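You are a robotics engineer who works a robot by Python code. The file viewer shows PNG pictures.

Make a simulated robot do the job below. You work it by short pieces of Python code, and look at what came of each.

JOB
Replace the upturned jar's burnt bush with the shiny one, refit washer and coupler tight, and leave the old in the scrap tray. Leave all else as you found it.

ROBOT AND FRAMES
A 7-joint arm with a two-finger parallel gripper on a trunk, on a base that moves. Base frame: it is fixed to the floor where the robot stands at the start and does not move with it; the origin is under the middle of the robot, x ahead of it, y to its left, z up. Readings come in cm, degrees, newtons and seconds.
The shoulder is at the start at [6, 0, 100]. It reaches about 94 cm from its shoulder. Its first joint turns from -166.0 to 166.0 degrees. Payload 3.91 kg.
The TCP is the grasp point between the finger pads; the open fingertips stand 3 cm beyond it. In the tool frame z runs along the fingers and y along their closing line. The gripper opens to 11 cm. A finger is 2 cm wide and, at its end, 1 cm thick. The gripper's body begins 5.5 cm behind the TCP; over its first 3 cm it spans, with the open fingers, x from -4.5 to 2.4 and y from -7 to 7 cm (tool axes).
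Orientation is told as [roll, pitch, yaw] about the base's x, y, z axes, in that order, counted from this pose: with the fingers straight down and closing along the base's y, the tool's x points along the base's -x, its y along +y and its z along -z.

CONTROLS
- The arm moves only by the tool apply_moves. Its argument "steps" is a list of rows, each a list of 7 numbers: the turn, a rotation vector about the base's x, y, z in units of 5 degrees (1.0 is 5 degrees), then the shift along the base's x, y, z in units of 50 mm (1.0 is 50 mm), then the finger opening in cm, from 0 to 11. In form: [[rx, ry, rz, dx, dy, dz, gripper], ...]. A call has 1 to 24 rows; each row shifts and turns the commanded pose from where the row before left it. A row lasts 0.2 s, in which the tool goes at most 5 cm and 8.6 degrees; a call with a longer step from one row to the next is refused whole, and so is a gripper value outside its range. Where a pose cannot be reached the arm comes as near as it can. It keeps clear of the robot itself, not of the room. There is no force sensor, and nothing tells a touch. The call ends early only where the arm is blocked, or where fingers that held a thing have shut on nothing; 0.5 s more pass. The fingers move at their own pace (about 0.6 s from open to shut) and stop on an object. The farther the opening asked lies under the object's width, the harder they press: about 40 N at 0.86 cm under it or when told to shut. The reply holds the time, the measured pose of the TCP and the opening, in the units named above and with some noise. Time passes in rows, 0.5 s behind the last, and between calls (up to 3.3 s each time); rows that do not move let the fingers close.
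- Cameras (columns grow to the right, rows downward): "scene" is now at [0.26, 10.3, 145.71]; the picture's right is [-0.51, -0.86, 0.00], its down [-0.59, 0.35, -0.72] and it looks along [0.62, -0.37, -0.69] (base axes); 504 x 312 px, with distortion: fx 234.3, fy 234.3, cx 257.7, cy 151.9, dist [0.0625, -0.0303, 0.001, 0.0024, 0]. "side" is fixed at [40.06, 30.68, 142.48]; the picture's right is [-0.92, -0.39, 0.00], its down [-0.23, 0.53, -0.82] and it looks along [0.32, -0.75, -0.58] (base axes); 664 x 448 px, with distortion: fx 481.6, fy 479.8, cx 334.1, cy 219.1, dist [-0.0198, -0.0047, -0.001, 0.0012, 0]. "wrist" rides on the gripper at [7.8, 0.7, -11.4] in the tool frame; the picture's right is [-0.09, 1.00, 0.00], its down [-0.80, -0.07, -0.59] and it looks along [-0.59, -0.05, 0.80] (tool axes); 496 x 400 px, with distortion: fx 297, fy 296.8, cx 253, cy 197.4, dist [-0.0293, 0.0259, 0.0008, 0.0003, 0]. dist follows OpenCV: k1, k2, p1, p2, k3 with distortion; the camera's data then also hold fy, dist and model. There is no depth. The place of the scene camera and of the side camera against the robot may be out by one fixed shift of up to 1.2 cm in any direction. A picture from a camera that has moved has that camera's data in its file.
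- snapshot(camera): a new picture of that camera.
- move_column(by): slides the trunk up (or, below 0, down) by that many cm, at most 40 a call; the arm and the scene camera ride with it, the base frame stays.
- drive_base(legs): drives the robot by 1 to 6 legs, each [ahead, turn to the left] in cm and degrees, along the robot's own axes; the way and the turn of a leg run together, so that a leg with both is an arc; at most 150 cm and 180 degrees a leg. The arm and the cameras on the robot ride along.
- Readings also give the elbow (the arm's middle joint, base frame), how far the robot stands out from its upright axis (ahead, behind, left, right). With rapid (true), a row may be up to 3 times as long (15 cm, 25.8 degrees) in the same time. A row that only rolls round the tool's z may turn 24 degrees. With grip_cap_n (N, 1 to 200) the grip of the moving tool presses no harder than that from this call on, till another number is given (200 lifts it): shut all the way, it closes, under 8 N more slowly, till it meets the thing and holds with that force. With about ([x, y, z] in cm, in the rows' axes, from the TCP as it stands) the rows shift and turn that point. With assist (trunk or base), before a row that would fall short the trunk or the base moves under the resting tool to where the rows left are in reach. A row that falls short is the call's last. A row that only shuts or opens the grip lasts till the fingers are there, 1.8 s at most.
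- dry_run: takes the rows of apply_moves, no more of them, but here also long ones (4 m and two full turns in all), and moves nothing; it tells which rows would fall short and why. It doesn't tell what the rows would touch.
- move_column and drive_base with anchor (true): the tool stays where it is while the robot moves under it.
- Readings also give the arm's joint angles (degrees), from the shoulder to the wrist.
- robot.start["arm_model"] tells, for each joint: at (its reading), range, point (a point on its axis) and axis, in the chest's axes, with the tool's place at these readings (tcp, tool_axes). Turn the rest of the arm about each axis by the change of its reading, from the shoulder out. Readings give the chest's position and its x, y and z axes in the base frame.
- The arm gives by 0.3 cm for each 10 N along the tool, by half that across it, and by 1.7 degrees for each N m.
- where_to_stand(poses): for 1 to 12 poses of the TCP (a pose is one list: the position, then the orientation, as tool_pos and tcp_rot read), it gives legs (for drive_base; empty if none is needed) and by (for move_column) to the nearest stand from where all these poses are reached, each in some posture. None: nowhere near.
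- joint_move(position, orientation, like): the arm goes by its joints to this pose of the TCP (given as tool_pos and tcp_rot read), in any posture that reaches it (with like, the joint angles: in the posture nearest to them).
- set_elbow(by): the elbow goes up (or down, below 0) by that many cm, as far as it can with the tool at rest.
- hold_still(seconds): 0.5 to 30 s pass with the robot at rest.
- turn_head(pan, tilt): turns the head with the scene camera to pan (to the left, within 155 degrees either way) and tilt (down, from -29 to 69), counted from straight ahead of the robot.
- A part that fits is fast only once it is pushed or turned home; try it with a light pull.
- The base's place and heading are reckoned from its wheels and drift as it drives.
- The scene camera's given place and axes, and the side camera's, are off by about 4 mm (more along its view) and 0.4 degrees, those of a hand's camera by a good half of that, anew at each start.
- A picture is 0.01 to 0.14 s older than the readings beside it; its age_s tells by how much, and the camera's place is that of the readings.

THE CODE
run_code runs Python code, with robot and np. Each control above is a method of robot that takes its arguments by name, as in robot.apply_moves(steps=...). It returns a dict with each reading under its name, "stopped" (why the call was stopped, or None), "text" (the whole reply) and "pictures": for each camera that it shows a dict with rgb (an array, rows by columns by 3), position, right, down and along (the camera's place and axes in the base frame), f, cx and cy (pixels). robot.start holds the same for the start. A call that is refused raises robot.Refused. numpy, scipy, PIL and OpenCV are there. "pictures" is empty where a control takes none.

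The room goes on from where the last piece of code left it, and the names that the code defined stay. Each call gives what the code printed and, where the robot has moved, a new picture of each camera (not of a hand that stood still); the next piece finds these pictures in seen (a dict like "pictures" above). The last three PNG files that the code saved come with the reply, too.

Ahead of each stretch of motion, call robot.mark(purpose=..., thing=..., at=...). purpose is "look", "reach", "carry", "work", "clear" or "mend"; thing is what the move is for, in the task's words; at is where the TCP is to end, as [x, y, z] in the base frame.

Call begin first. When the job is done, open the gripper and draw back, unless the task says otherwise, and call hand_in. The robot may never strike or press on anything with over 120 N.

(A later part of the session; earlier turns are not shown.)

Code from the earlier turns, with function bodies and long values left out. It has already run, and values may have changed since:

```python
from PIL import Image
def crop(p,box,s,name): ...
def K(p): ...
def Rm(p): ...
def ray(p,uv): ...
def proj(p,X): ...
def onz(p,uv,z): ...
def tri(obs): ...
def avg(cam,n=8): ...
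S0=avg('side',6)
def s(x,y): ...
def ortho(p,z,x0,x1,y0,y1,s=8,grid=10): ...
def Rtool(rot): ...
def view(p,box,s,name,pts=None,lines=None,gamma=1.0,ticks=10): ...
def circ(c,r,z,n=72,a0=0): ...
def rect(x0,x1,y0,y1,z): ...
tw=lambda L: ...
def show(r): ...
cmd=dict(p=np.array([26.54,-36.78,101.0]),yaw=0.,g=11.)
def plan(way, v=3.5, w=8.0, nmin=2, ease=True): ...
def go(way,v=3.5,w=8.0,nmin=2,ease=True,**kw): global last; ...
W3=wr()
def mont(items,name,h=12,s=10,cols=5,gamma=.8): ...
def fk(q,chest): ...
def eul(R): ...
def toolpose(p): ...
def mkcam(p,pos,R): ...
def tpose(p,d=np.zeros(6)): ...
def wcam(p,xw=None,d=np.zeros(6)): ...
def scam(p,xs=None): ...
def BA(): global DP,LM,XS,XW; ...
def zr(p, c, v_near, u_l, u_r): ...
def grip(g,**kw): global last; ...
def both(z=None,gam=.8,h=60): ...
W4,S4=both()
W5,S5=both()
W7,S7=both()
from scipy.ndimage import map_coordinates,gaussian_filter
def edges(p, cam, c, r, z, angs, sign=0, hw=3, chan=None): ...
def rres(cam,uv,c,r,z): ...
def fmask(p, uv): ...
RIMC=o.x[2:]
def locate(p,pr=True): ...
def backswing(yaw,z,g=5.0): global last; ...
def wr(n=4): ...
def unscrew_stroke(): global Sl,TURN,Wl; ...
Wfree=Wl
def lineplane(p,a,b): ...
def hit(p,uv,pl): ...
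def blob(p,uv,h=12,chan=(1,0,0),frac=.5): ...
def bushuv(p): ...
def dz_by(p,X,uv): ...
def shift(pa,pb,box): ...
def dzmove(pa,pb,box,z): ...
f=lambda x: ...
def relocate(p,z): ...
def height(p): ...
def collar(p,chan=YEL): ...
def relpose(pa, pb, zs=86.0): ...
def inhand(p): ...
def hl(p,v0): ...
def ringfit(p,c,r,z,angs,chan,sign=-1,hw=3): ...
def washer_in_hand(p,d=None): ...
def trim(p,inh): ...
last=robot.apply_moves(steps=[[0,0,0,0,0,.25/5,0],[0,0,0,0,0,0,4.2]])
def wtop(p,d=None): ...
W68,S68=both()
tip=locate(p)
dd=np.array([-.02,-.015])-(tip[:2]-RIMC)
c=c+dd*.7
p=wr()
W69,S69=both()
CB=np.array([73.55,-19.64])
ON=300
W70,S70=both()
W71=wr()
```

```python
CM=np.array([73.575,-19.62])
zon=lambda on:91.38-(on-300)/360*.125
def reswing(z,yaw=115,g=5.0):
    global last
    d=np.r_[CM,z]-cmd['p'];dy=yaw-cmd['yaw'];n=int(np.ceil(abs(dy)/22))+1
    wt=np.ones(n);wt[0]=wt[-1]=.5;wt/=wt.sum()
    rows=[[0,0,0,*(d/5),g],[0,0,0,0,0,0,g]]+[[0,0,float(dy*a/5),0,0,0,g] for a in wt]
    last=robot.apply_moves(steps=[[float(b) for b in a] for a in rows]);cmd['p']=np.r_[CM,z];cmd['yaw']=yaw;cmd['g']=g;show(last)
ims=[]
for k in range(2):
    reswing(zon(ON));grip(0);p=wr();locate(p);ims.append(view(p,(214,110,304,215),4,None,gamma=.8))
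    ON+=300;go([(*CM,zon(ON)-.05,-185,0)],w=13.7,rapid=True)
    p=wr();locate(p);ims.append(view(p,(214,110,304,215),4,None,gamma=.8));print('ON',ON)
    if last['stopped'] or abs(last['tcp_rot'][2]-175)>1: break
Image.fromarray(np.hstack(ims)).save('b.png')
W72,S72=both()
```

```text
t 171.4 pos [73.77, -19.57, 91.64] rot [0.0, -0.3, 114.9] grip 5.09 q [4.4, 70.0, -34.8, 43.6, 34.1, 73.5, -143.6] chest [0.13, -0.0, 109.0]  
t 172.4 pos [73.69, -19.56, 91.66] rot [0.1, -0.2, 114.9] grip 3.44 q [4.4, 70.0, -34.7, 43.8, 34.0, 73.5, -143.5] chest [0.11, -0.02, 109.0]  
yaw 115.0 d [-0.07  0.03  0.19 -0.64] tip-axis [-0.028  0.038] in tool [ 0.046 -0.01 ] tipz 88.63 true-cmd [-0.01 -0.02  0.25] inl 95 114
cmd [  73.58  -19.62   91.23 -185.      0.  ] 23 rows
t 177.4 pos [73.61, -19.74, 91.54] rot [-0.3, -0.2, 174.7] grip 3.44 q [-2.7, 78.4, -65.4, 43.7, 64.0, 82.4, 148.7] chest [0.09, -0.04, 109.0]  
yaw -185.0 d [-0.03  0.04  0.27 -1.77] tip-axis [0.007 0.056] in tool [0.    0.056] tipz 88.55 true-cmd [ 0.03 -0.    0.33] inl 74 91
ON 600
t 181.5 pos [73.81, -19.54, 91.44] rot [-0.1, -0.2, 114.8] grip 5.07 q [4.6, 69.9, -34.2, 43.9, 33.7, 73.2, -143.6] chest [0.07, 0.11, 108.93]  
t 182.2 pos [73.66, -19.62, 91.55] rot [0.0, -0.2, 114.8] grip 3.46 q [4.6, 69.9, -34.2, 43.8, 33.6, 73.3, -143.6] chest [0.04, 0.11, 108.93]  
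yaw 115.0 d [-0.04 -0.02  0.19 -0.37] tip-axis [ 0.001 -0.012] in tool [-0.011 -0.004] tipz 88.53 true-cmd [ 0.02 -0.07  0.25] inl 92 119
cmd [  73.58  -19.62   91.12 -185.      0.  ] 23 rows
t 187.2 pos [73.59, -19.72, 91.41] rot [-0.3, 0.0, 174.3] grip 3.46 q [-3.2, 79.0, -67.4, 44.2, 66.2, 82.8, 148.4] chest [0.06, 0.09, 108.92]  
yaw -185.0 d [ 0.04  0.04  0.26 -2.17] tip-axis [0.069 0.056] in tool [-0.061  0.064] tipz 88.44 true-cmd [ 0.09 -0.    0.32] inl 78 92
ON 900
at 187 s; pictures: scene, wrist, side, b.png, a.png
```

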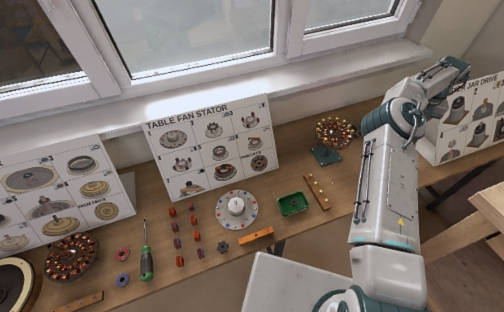

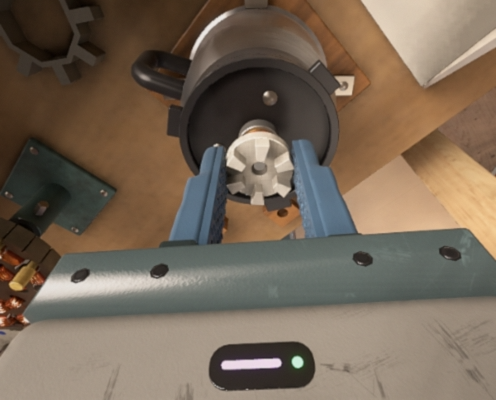

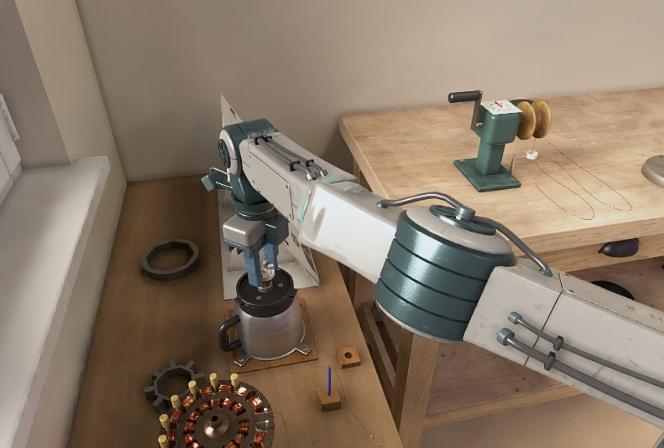

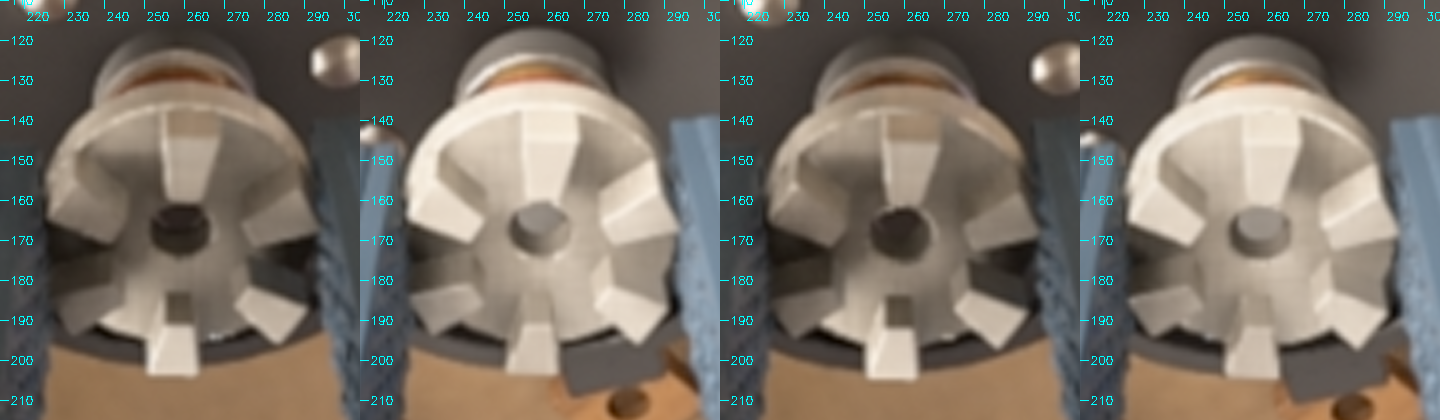

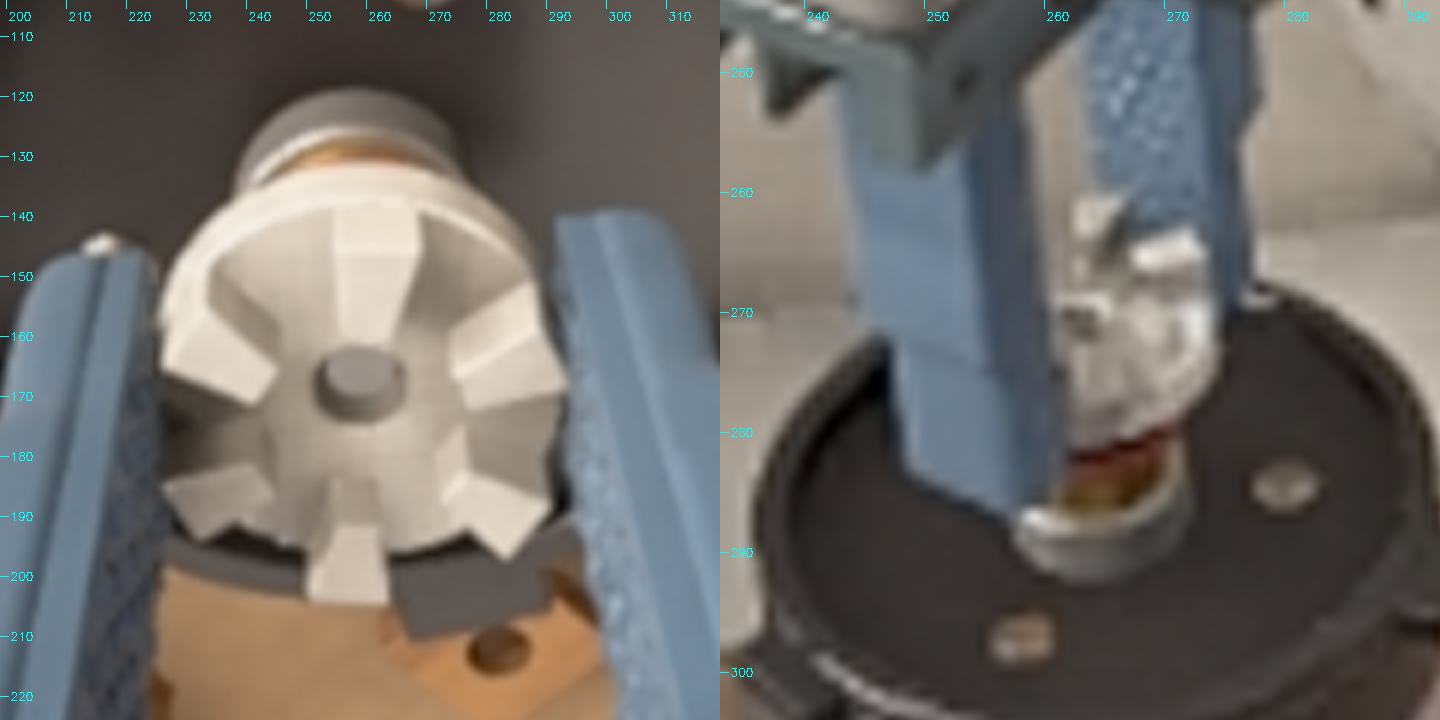

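```python
def teeth(p):
    # in-hand turn of the teeth (deg) from the 6-fold pattern of their edges
    w=wcam(p);t,R=tpose(p);best=None;g=gaussian_filter(p['rgbf'].mean(2),.6);gy,gx=np.gradient(g)
    for h in np.arange(1.3,2.1,.05):
        for a in np.arange(-30,30,.5):
            sc=0;A=np.radians(a+np.repeat(np.arange(6)*60,2)+np.tile([-12,12],6))
            rr=np.array([1.0,1.2,1.4,1.6])
            X=np.stack([np.outer(np.cos(A),rr),np.outer(np.sin(A),rr),np.full((12,4),3-h)],-1)
            q=proj(w,t+X.reshape(-1,3)@R.T).reshape(12,4,2);d=q[:,-1]-q[:,0];d/=np.linalg.norm(d,axis=1)[:,None]
            G=[map_coordinates(k,[q[...,1],q[...,0]],order=1) for k in(gx,gy)]
            sc=np.sqrt(np.abs((G[0]*d[:,1:2]-G[1]*d[:,0:1]).mean(1))).sum()
            if best is None or sc>best[0]: best=(sc,a,h)
    return [round(float(b),2) for b in best]
print([teeth(q) for q in(W4,W5,W7,Wfree,W69,W72)])
reswing(zon(ON)-.2);grip(0,grip_cap_n=22);W73=wr();locate(W73);print(teeth(W73))
ON+=300;go([(*CM,zon(ON)-.2,-185,0)],w=13.7,rapid=True)
W74,S74=both();locate(W74);print(teeth(W74),relpose(W72,W74))
```

```text
[[57.72, 10.0, 1.9], [56.03, 10.5, 1.85], [57.09, 10.5, 1.9], [55.7, 8.0, 1.8], [54.82, 7.5, 1.8], [59.68, 7.5, 1.7]]
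t 191.2 pos [73.62, -19.55, 91.04] rot [0.1, 0.0, 114.8] grip 4.99 q [4.7, 70.1, -33.6, 44.0, 33.0, 72.7, -143.1] chest [0.06, 0.11, 108.98]  
t 192.2 pos [73.58, -19.57, 91.03] rot [0.1, -0.1, 114.8] grip 3.46 q [4.7, 70.1, -33.6, 43.9, 33.0, 72.8, -143.1] chest [0.02, 0.11, 108.98]  
yaw 115.0 d [-0.05  0.02  0.1  -1.06] tip-axis [-0.012  0.025] in tool [ 0.028 -0.001] tipz 88.13 true-cmd [ 0.   -0.03  0.16] inl 79 95
[55.78, 8.0, 2.0]
cmd [  73.58  -19.62   90.87 -185.      0.  ] 23 rows
t 197.3 pos [73.74, -19.59, 90.98] rot [0.3, -0.1, 174.4] grip 3.46 q [-3.4, 79.2, -67.0, 44.3, 65.6, 82.2, 148.5] chest [-0.01, -0.02, 108.91]  
yaw -185.0 d [-0.01  0.02  0.11 -2.13] tip-axis [0.022 0.029] in tool [-0.018  0.032] tipz 88.04 true-cmd [ 0.04 -0.03  0.17] inl 74 92
Traceback (most recent call last):
  File "code85", line 18, in <module>
    W74,S74=both();locate(W74);print(teeth(W74),relpose(W72,W74))
                                                ~~~~~~~^^^^^^^^^
  File "code69", line 4, in relpose
    wa=wcam(pa,d=pa['d']);ys,xs=np.mgrid[5:235,60:460];uv=np.c_[xs.ravel(),ys.ravel()].astype(float)
                 ~~^^^^^
KeyError: 'd'
at 197 s; pictures: scene, wrist, side, a.png
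```

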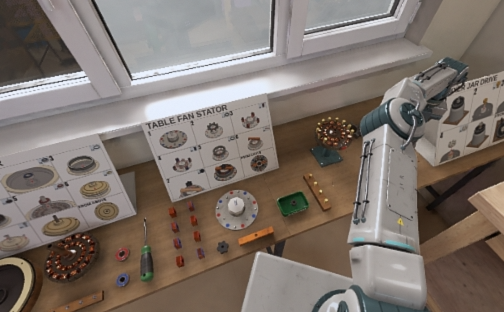

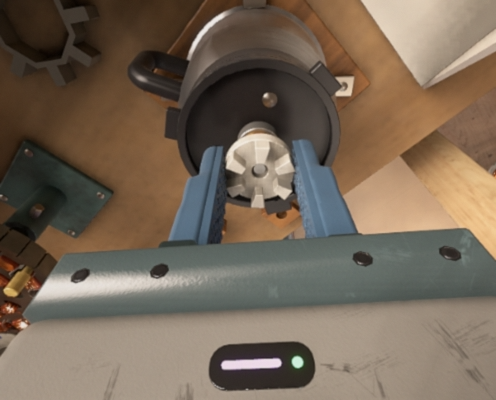

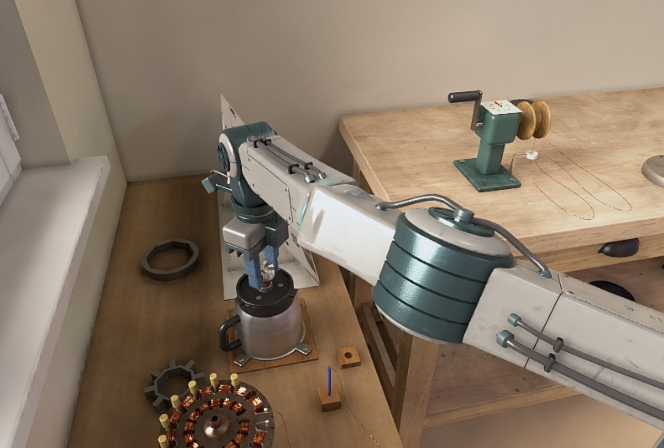

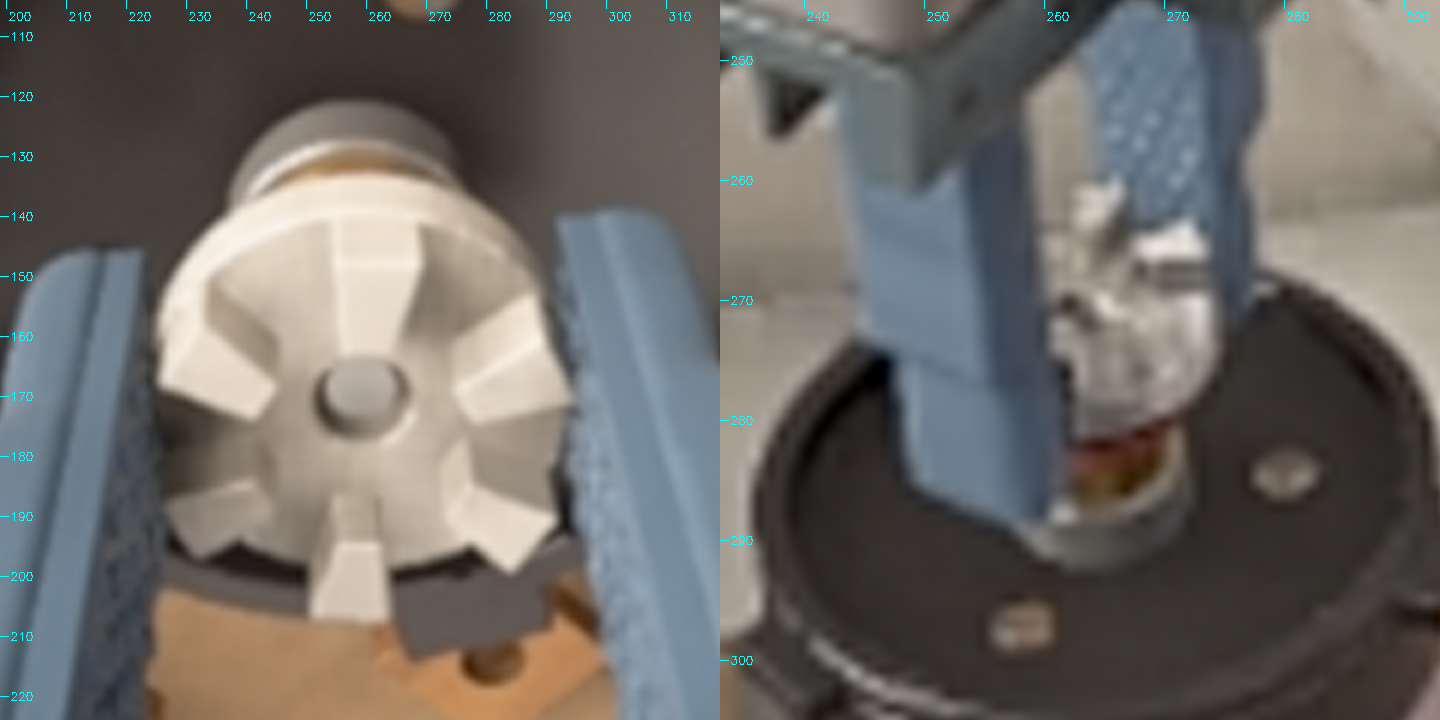

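```python
print(teeth(W74))
reswing(90.85);grip(0);W75=wr();locate(W75);t0=teeth(W75);print(t0)
seq=[]
for y in(65,15,-35,-80,-115,-135,-155,-170,-185):
    ON+=cmd['yaw']-y
    go([(*CM,90.85-(115-y)/360*.125,y,0)],w=8.5,ease=False)
    p=wr();tk=teeth(p);lag=(last['tcp_rot'][2]-y+180)%360-180;print('ON',ON,'teeth',tk,'lag',round(lag,2));seq.append(p)
    if last['stopped'] or abs(tk[1]-t0[1])>=2 or lag>.8: break
W76,S76=both();locate(W76)
```

```text
[60.85, 7.5, 1.95]
t 201.3 pos [73.64, -19.67, 90.97] rot [-0.1, -0.1, 114.6] grip 4.97 q [4.2, 70.4, -35.1, 44.1, 34.7, 72.8, -143.7] chest [-0.01, 0.01, 108.93]  
t 202.8 pos [73.55, -19.57, 91.11] rot [-0.1, -0.2, 114.6] grip 3.45 q [4.3, 70.4, -35.0, 44.0, 34.6, 73.0, -143.6] chest [-0.05, 0.01, 108.93]  
yaw 115.0 d [-0.03  0.01  0.21 -1.24] tip-axis [0.003 0.018] in tool [0.015 0.01 ] tipz 88.12 true-cmd [ 0.02 -0.04  0.27] inl 77 95
[56.11, 7.5, 1.9]
cmd [ 73.58 -19.62  90.83  65.     0.  ] 6 rows
t 204.3 pos [73.57, -19.58, 91.09] rot [0.0, -0.2, 64.5] grip 3.45 q [1.9, 72.1, -43.3, 44.2, 42.8, 74.8, -96.2] chest [0.0, 0.01, 108.89]  
ON 1250 teeth [68.69, 7.5, 1.95] lag -0.5
cmd [ 73.58 -19.62  90.82  15.     0.  ] 6 rows
t 205.8 pos [73.59, -19.59, 91.07] rot [0.0, -0.2, 14.3] grip 3.45 q [0.7, 73.1, -47.4, 44.4, 46.7, 75.7, -47.2] chest [0.01, -0.01, 108.89]  
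ON 1300.0 teeth [66.82, 8.0, 1.95] lag -0.7
cmd [ 73.58 -19.62  90.8  -35.     0.  ] 6 rows
t 207.4 pos [73.58, -19.62, 91.06] rot [0.1, -0.2, -35.3] grip 3.45 q [-0.8, 74.6, -53.2, 44.7, 52.3, 77.2, 1.0] chest [0.02, -0.02, 108.86]  
ON 1350.0 teeth [63.16, 7.0, 1.9] lag -0.3
cmd [ 73.58 -19.62  90.78 -80.     0.  ] 6 rows
t 208.9 pos [73.64, -19.73, 91.0] rot [0.1, 0.0, -80.6] grip 3.45 q [-1.6, 76.2, -58.0, 44.2, 57.1, 79.1, 45.1] chest [-0.01, -0.02, 108.87]  
ON 1395.0 teeth [53.22, 8.0, 1.85] lag -0.6
cmd [  73.58  -19.62   90.77 -115.      0.  ] 5 rows
t 210.2 pos [73.62, -19.72, 90.99] rot [0.1, 0.1, -115.7] grip 3.45 q [-2.5, 77.2, -61.7, 44.6, 60.6, 80.3, 79.2] chest [0.1, -0.1, 108.89]  
ON 1430.0 teeth [55.2, 7.5, 1.85] lag -0.7
cmd [  73.58  -19.62   90.76 -135.      0.  ] 3 rows
t 211.1 pos [73.63, -19.69, 90.99] rot [0.0, -0.4, -135.1] grip 3.45 q [-2.5, 77.7, -62.6, 43.9, 61.1, 80.9, 99.0] chest [0.06, -0.09, 108.89]  
ON 1450.0 teeth [55.14, 7.0, 1.9] lag -0.1
cmd [  73.58  -19.62   90.76 -155.      0.  ] 3 rows
t 212.0 pos [73.83, -19.53, 91.05] rot [0.1, 0.0, -154.9] grip 3.44 q [-2.5, 77.9, -63.2, 43.7, 62.1, 81.0, 118.7] chest [0.11, -0.08, 108.89]  
ON 1470.0 teeth [37.28, 26.0, 1.95] lag 0.1
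yaw -155.0 d [ 0.23  0.1   0.2  -0.12] tip-axis [0.257 0.116] in tool [-0.282 -0.003] tipz 88.02 true-cmd [0.28 0.06 0.26] inl 81 105
at 212 s; pictures: scene, wrist, side, a.png
```

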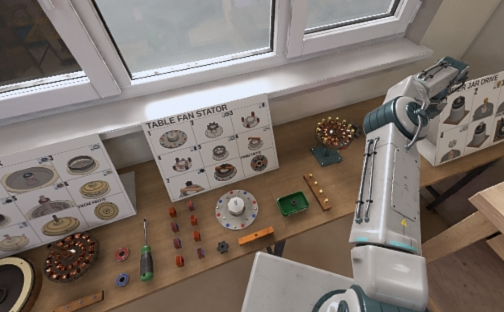

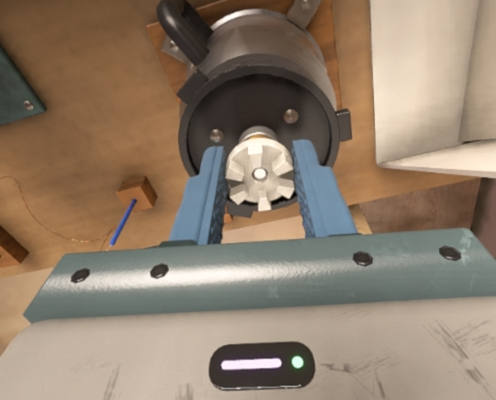

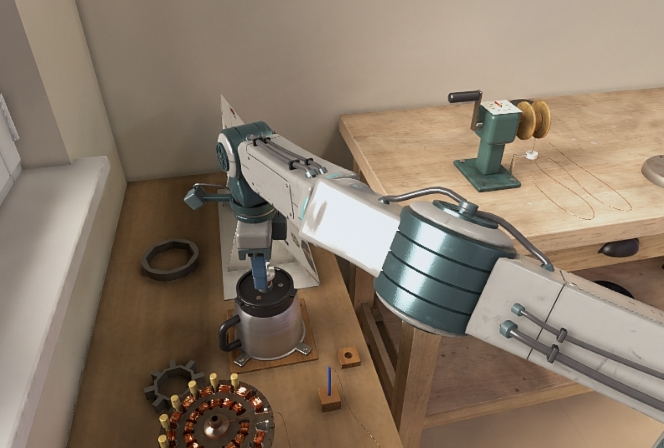

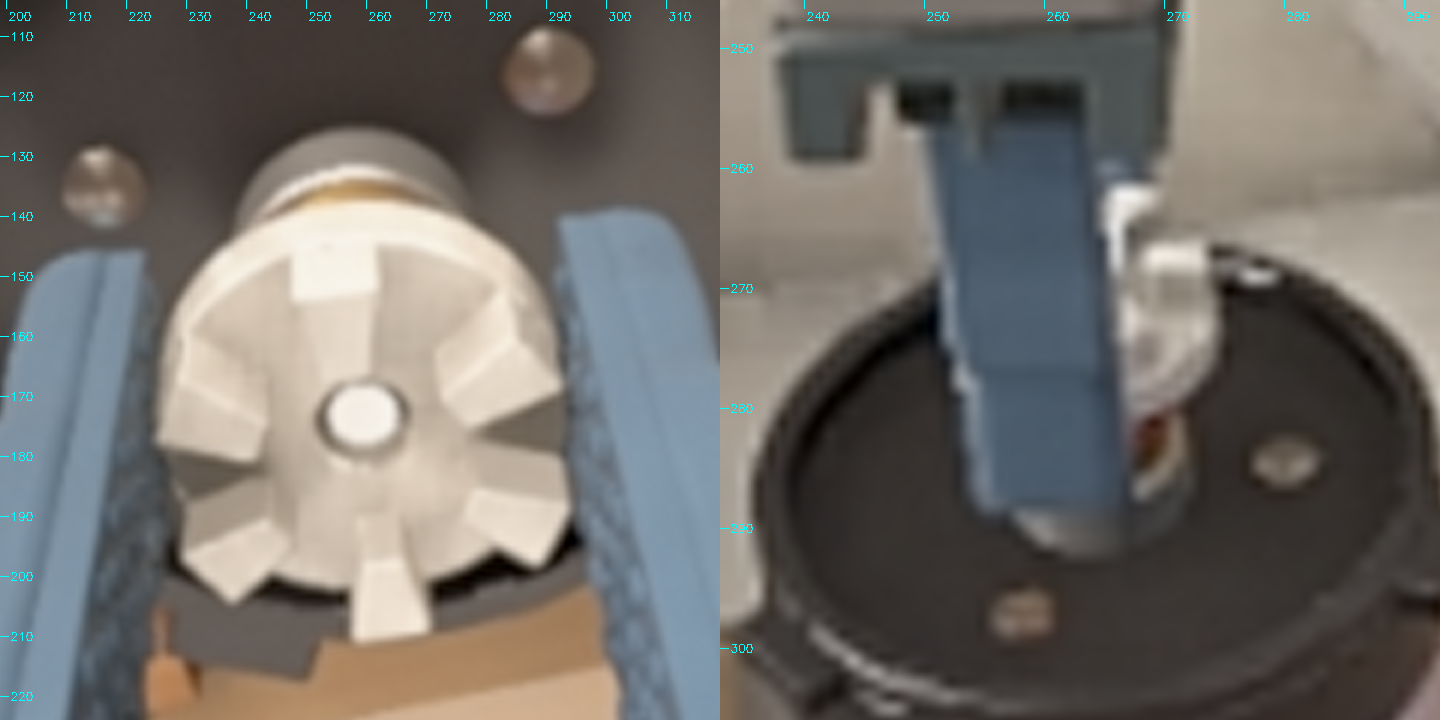

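```python
def teethw(p):
    w=wcam(p,d=np.r_[p['d'][:3],0,0,0]);best=None;g=gaussian_filter(p['rgbf'].mean(2),.6);gy,gx=np.gradient(g)
    rr=np.array([1.0,1.2,1.4,1.6])
    for z in np.arange(89.5,90.3,.05):
        for a in np.arange(0,60,.5):
            A=np.radians(a+np.repeat(np.arange(6)*60,2)+np.tile([-12,12],6))
            X=np.stack([RIMC[0]+np.outer(np.cos(A),rr),RIMC[1]+np.outer(np.sin(A),rr),np.full((12,4),z)],-1)
            q=proj(w,X.reshape(-1,3)).reshape(12,4,2);d=q[:,-1]-q[:,0];d/=np.linalg.norm(d,axis=1)[:,None]
            G=[map_coordinates(k,[q[...,1],q[...,0]],order=1) for k in(gx,gy)]
            sc=np.sqrt(np.abs((G[0]*d[:,1:2]-G[1]*d[:,0:1]).mean(1))).sum()
            if best is None or sc>best[0]: best=(sc,a,z)
    return [round(float(b),2) for b in best]
for q in seq[-3:-1]: locate(q,False);print('before',q['cmd'][3],teethw(q))
print('as found',teethw(W4),'now',teethw(W76))
grip(4.2)
grip(0,grip_cap_n=200)
W77=wr();locate(W77);print('regripped',teethw(W77))
go([(*CM,90.76,-165,0)],w=2.5,ease=False)
W78,S78=both();locate(W78);print('nipped',teethw(W78))
```

```text
before -115.0 [52.08, 58.0, 89.9]
before -135.0 [53.53, 38.0, 89.95]
as found [54.32, 5.0, 89.85] now [55.99, 29.0, 89.85]
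t 213.2 pos [73.64, -19.49, 91.08] rot [-0.1, 0.0, -155.6] grip 4.1 q [-3.1, 78.6, -65.6, 44.3, 64.4, 81.8, 118.8] chest [-0.02, 0.05, 109.0]  
t 213.8 pos [73.61, -19.58, 91.08] rot [0.0, 0.1, -155.6] grip 3.43 q [-3.1, 78.6, -65.6, 44.3, 64.4, 81.7, 118.8] chest [-0.03, 0.03, 108.99]  
yaw -155.0 d [ 0.05  0.01  0.29 -0.98] tip-axis [0.08  0.027] in tool [-0.084 -0.008] tipz 88.11 true-cmd [ 0.11 -0.03  0.35] inl 82 110
regripped [57.84, 30.0, 89.9]
cmd [  73.58  -19.62   90.76 -165.      0.  ] 4 rows
t 214.9 pos [73.62, -19.58, 91.08] rot [0.2, -0.2, -164.1] grip 3.43 q [-3.0, 78.8, -65.8, 43.9, 64.5, 81.9, 127.5] chest [-0.04, 0.04, 108.99]  
yaw -165.0 d [0.06 0.01 0.26 0.02] tip-axis [0.087 0.023] in tool [-0.09 -0.  ] tipz 88.08 true-cmd [ 0.11 -0.04  0.32] inl 62 97
nipped [60.01, 20.0, 89.85]
at 215 s; pictures: scene, wrist, side, a.png
```

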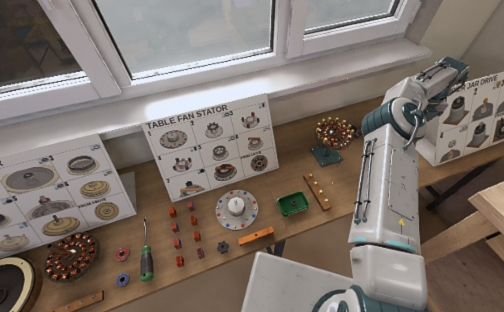

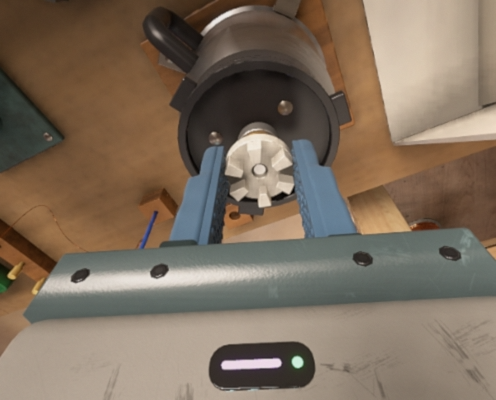

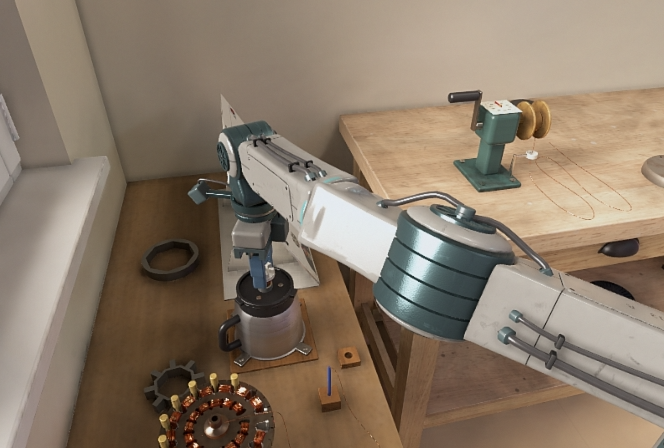

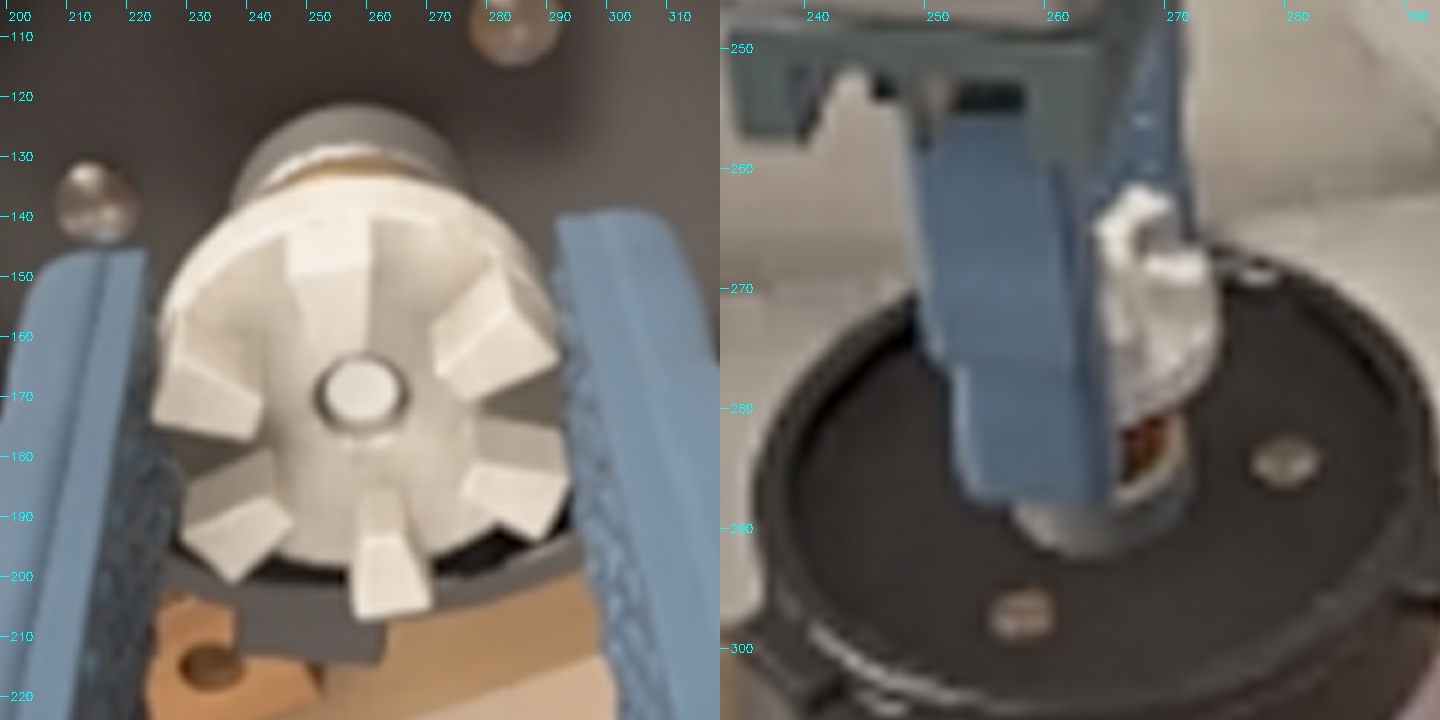

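```python
robot.mark(purpose='clear',thing='coupler',at=[58,-17,102])
grip(5.5)
go([(*CM,94.3,-165,6)],v=1.8)
W79=wr();locate(W79);print('released',teethw(W79),'as found',teethw(W3))
go([(72,-19.3,97,-140,7),(65,-18.3,100.5,-90,9),(58,-17,102,-45,11)],v=3,w=8.5)
SF=avg('side',8);CF=avg('scene',6)
Image.fromarray(np.hstack([view(q,(215,95,300,190),8,None,gamma=.8) for q in(W3,W79)])).save('a.png')
Image.fromarray(np.hstack([view(q,(210,245,390,425),4,None,gamma=.8,ticks=20) for q in(S0,SF)])).save('b.png')
view(CF,(200,110,380,260),6,'c.png',ticks=20,gamma=.8)
```

```text
t 215.4 pos [73.71, -19.54, 91.01] rot [0.3, -0.1, -165.0] grip 5.53 q [-3.2, 78.8, -65.9, 44.2, 64.5, 81.9, 128.4] chest [-0.03, 0.04, 108.99]  
cmd [  73.58  -19.62   94.3  -165.      6.  ] 3 rows
t 216.5 pos [73.65, -19.65, 94.62] rot [0.3, -0.1, -165.1] grip 5.84 q [-2.7, 76.1, -66.2, 43.0, 62.8, 84.7, 129.2] chest [-0.03, 0.04, 108.99]  
yaw -165.0 d [ 0.    0.03  0.32 -0.53] tip-axis [0.032 0.044] in tool [-0.042  0.034] tipz 91.68 true-cmd [ 0.06 -0.01  0.38] inl 103 125
released [56.74, 21.5, 89.9] as found [56.85, 4.5, 89.9]
cmd [ 58. -17. 102. -45.  11.] 16 rows
t 220.1 pos [57.97, -16.87, 102.36] rot [0.1, -0.1, -45.3] grip 10.84 q [-19.6, 46.6, -59.4, 91.3, 42.8, 67.2, -4.0] chest [-0.04, 0.04, 108.98]
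at 220 s; pictures: scene, wrist, side, a.png, b.png, c.png
```

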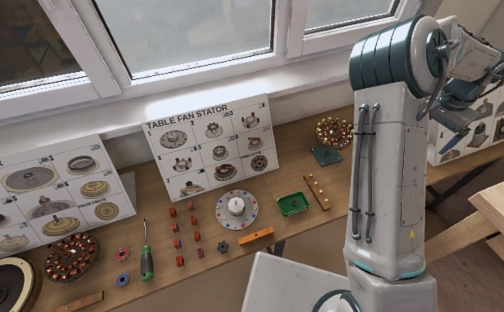

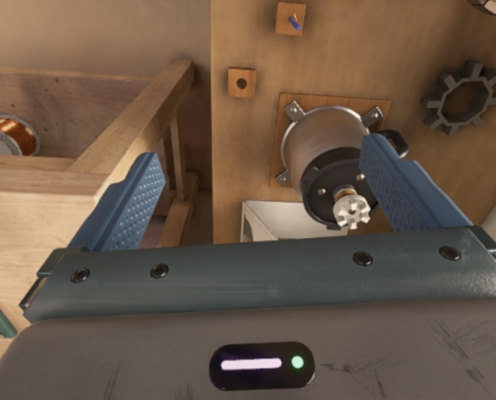

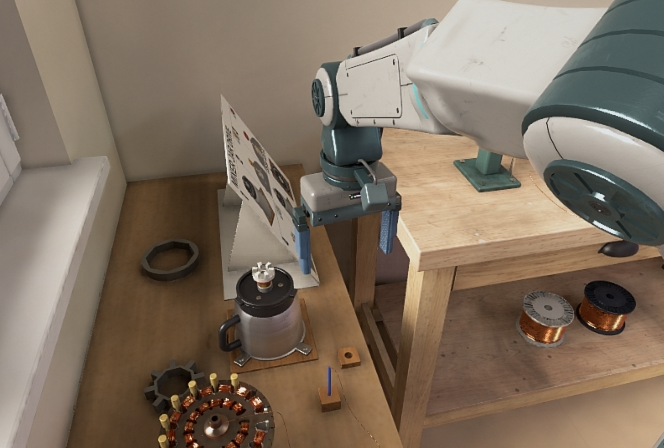

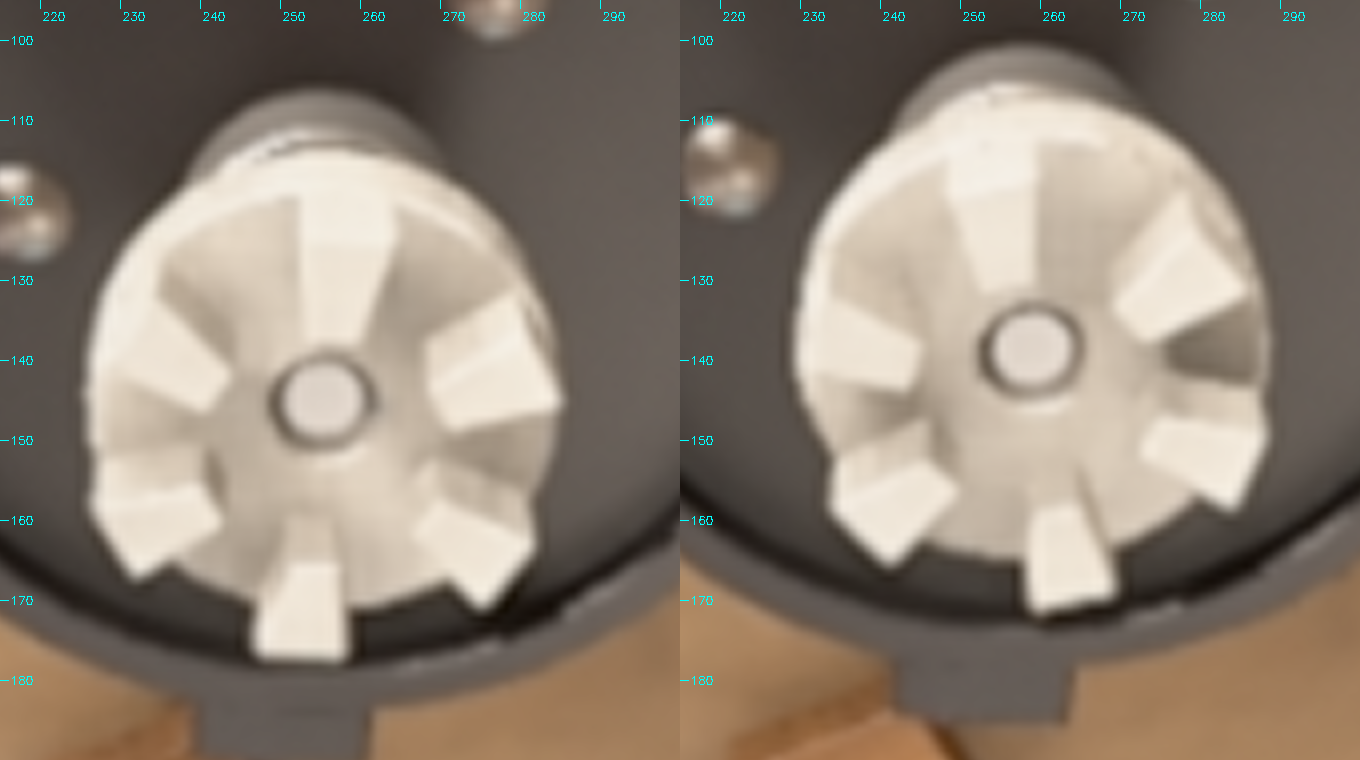

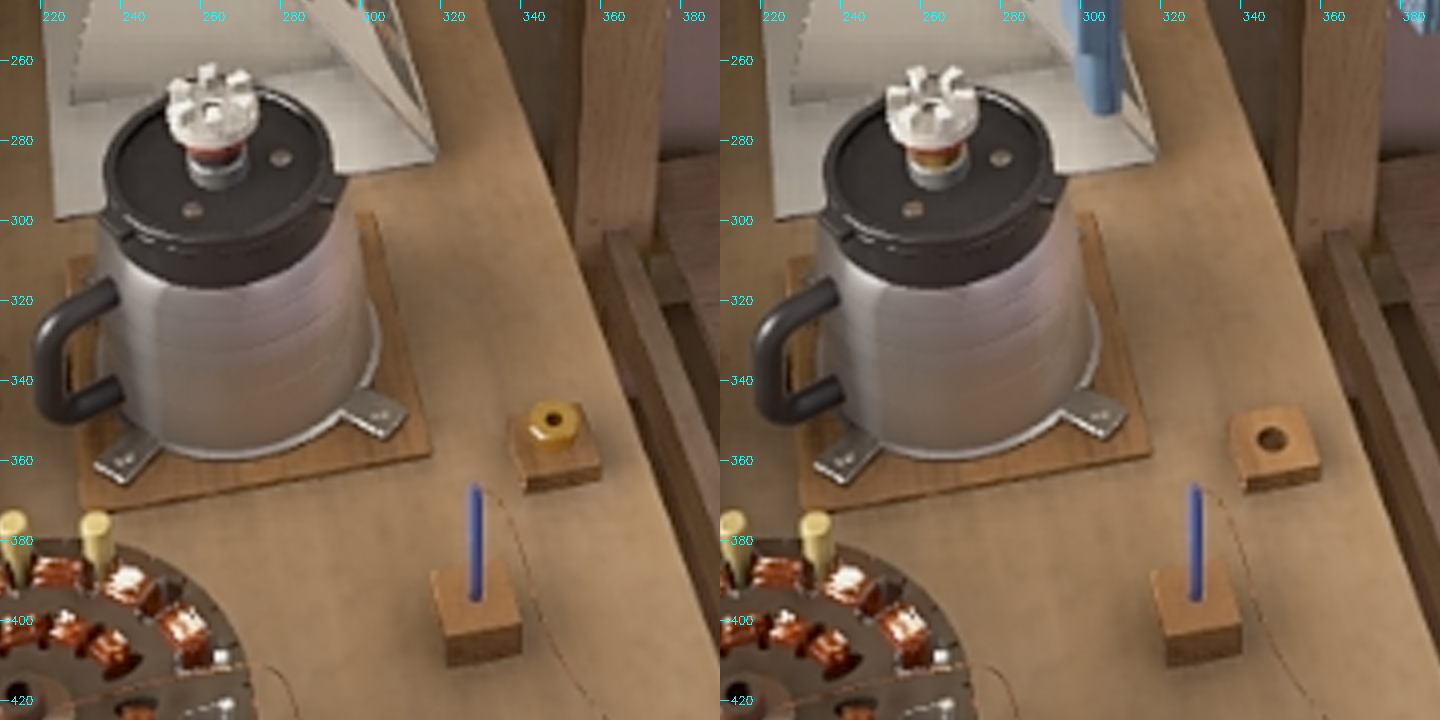

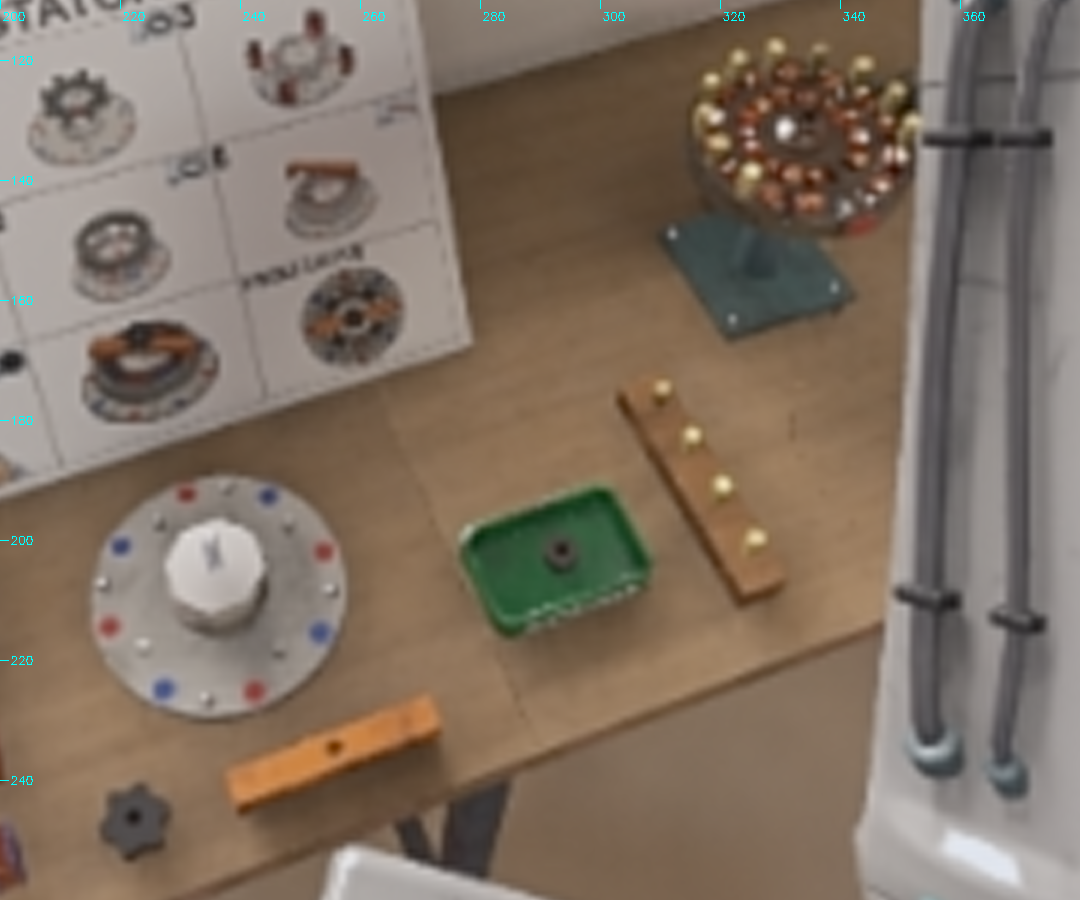

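Request:
hand_in()

```text
Handed in.
```

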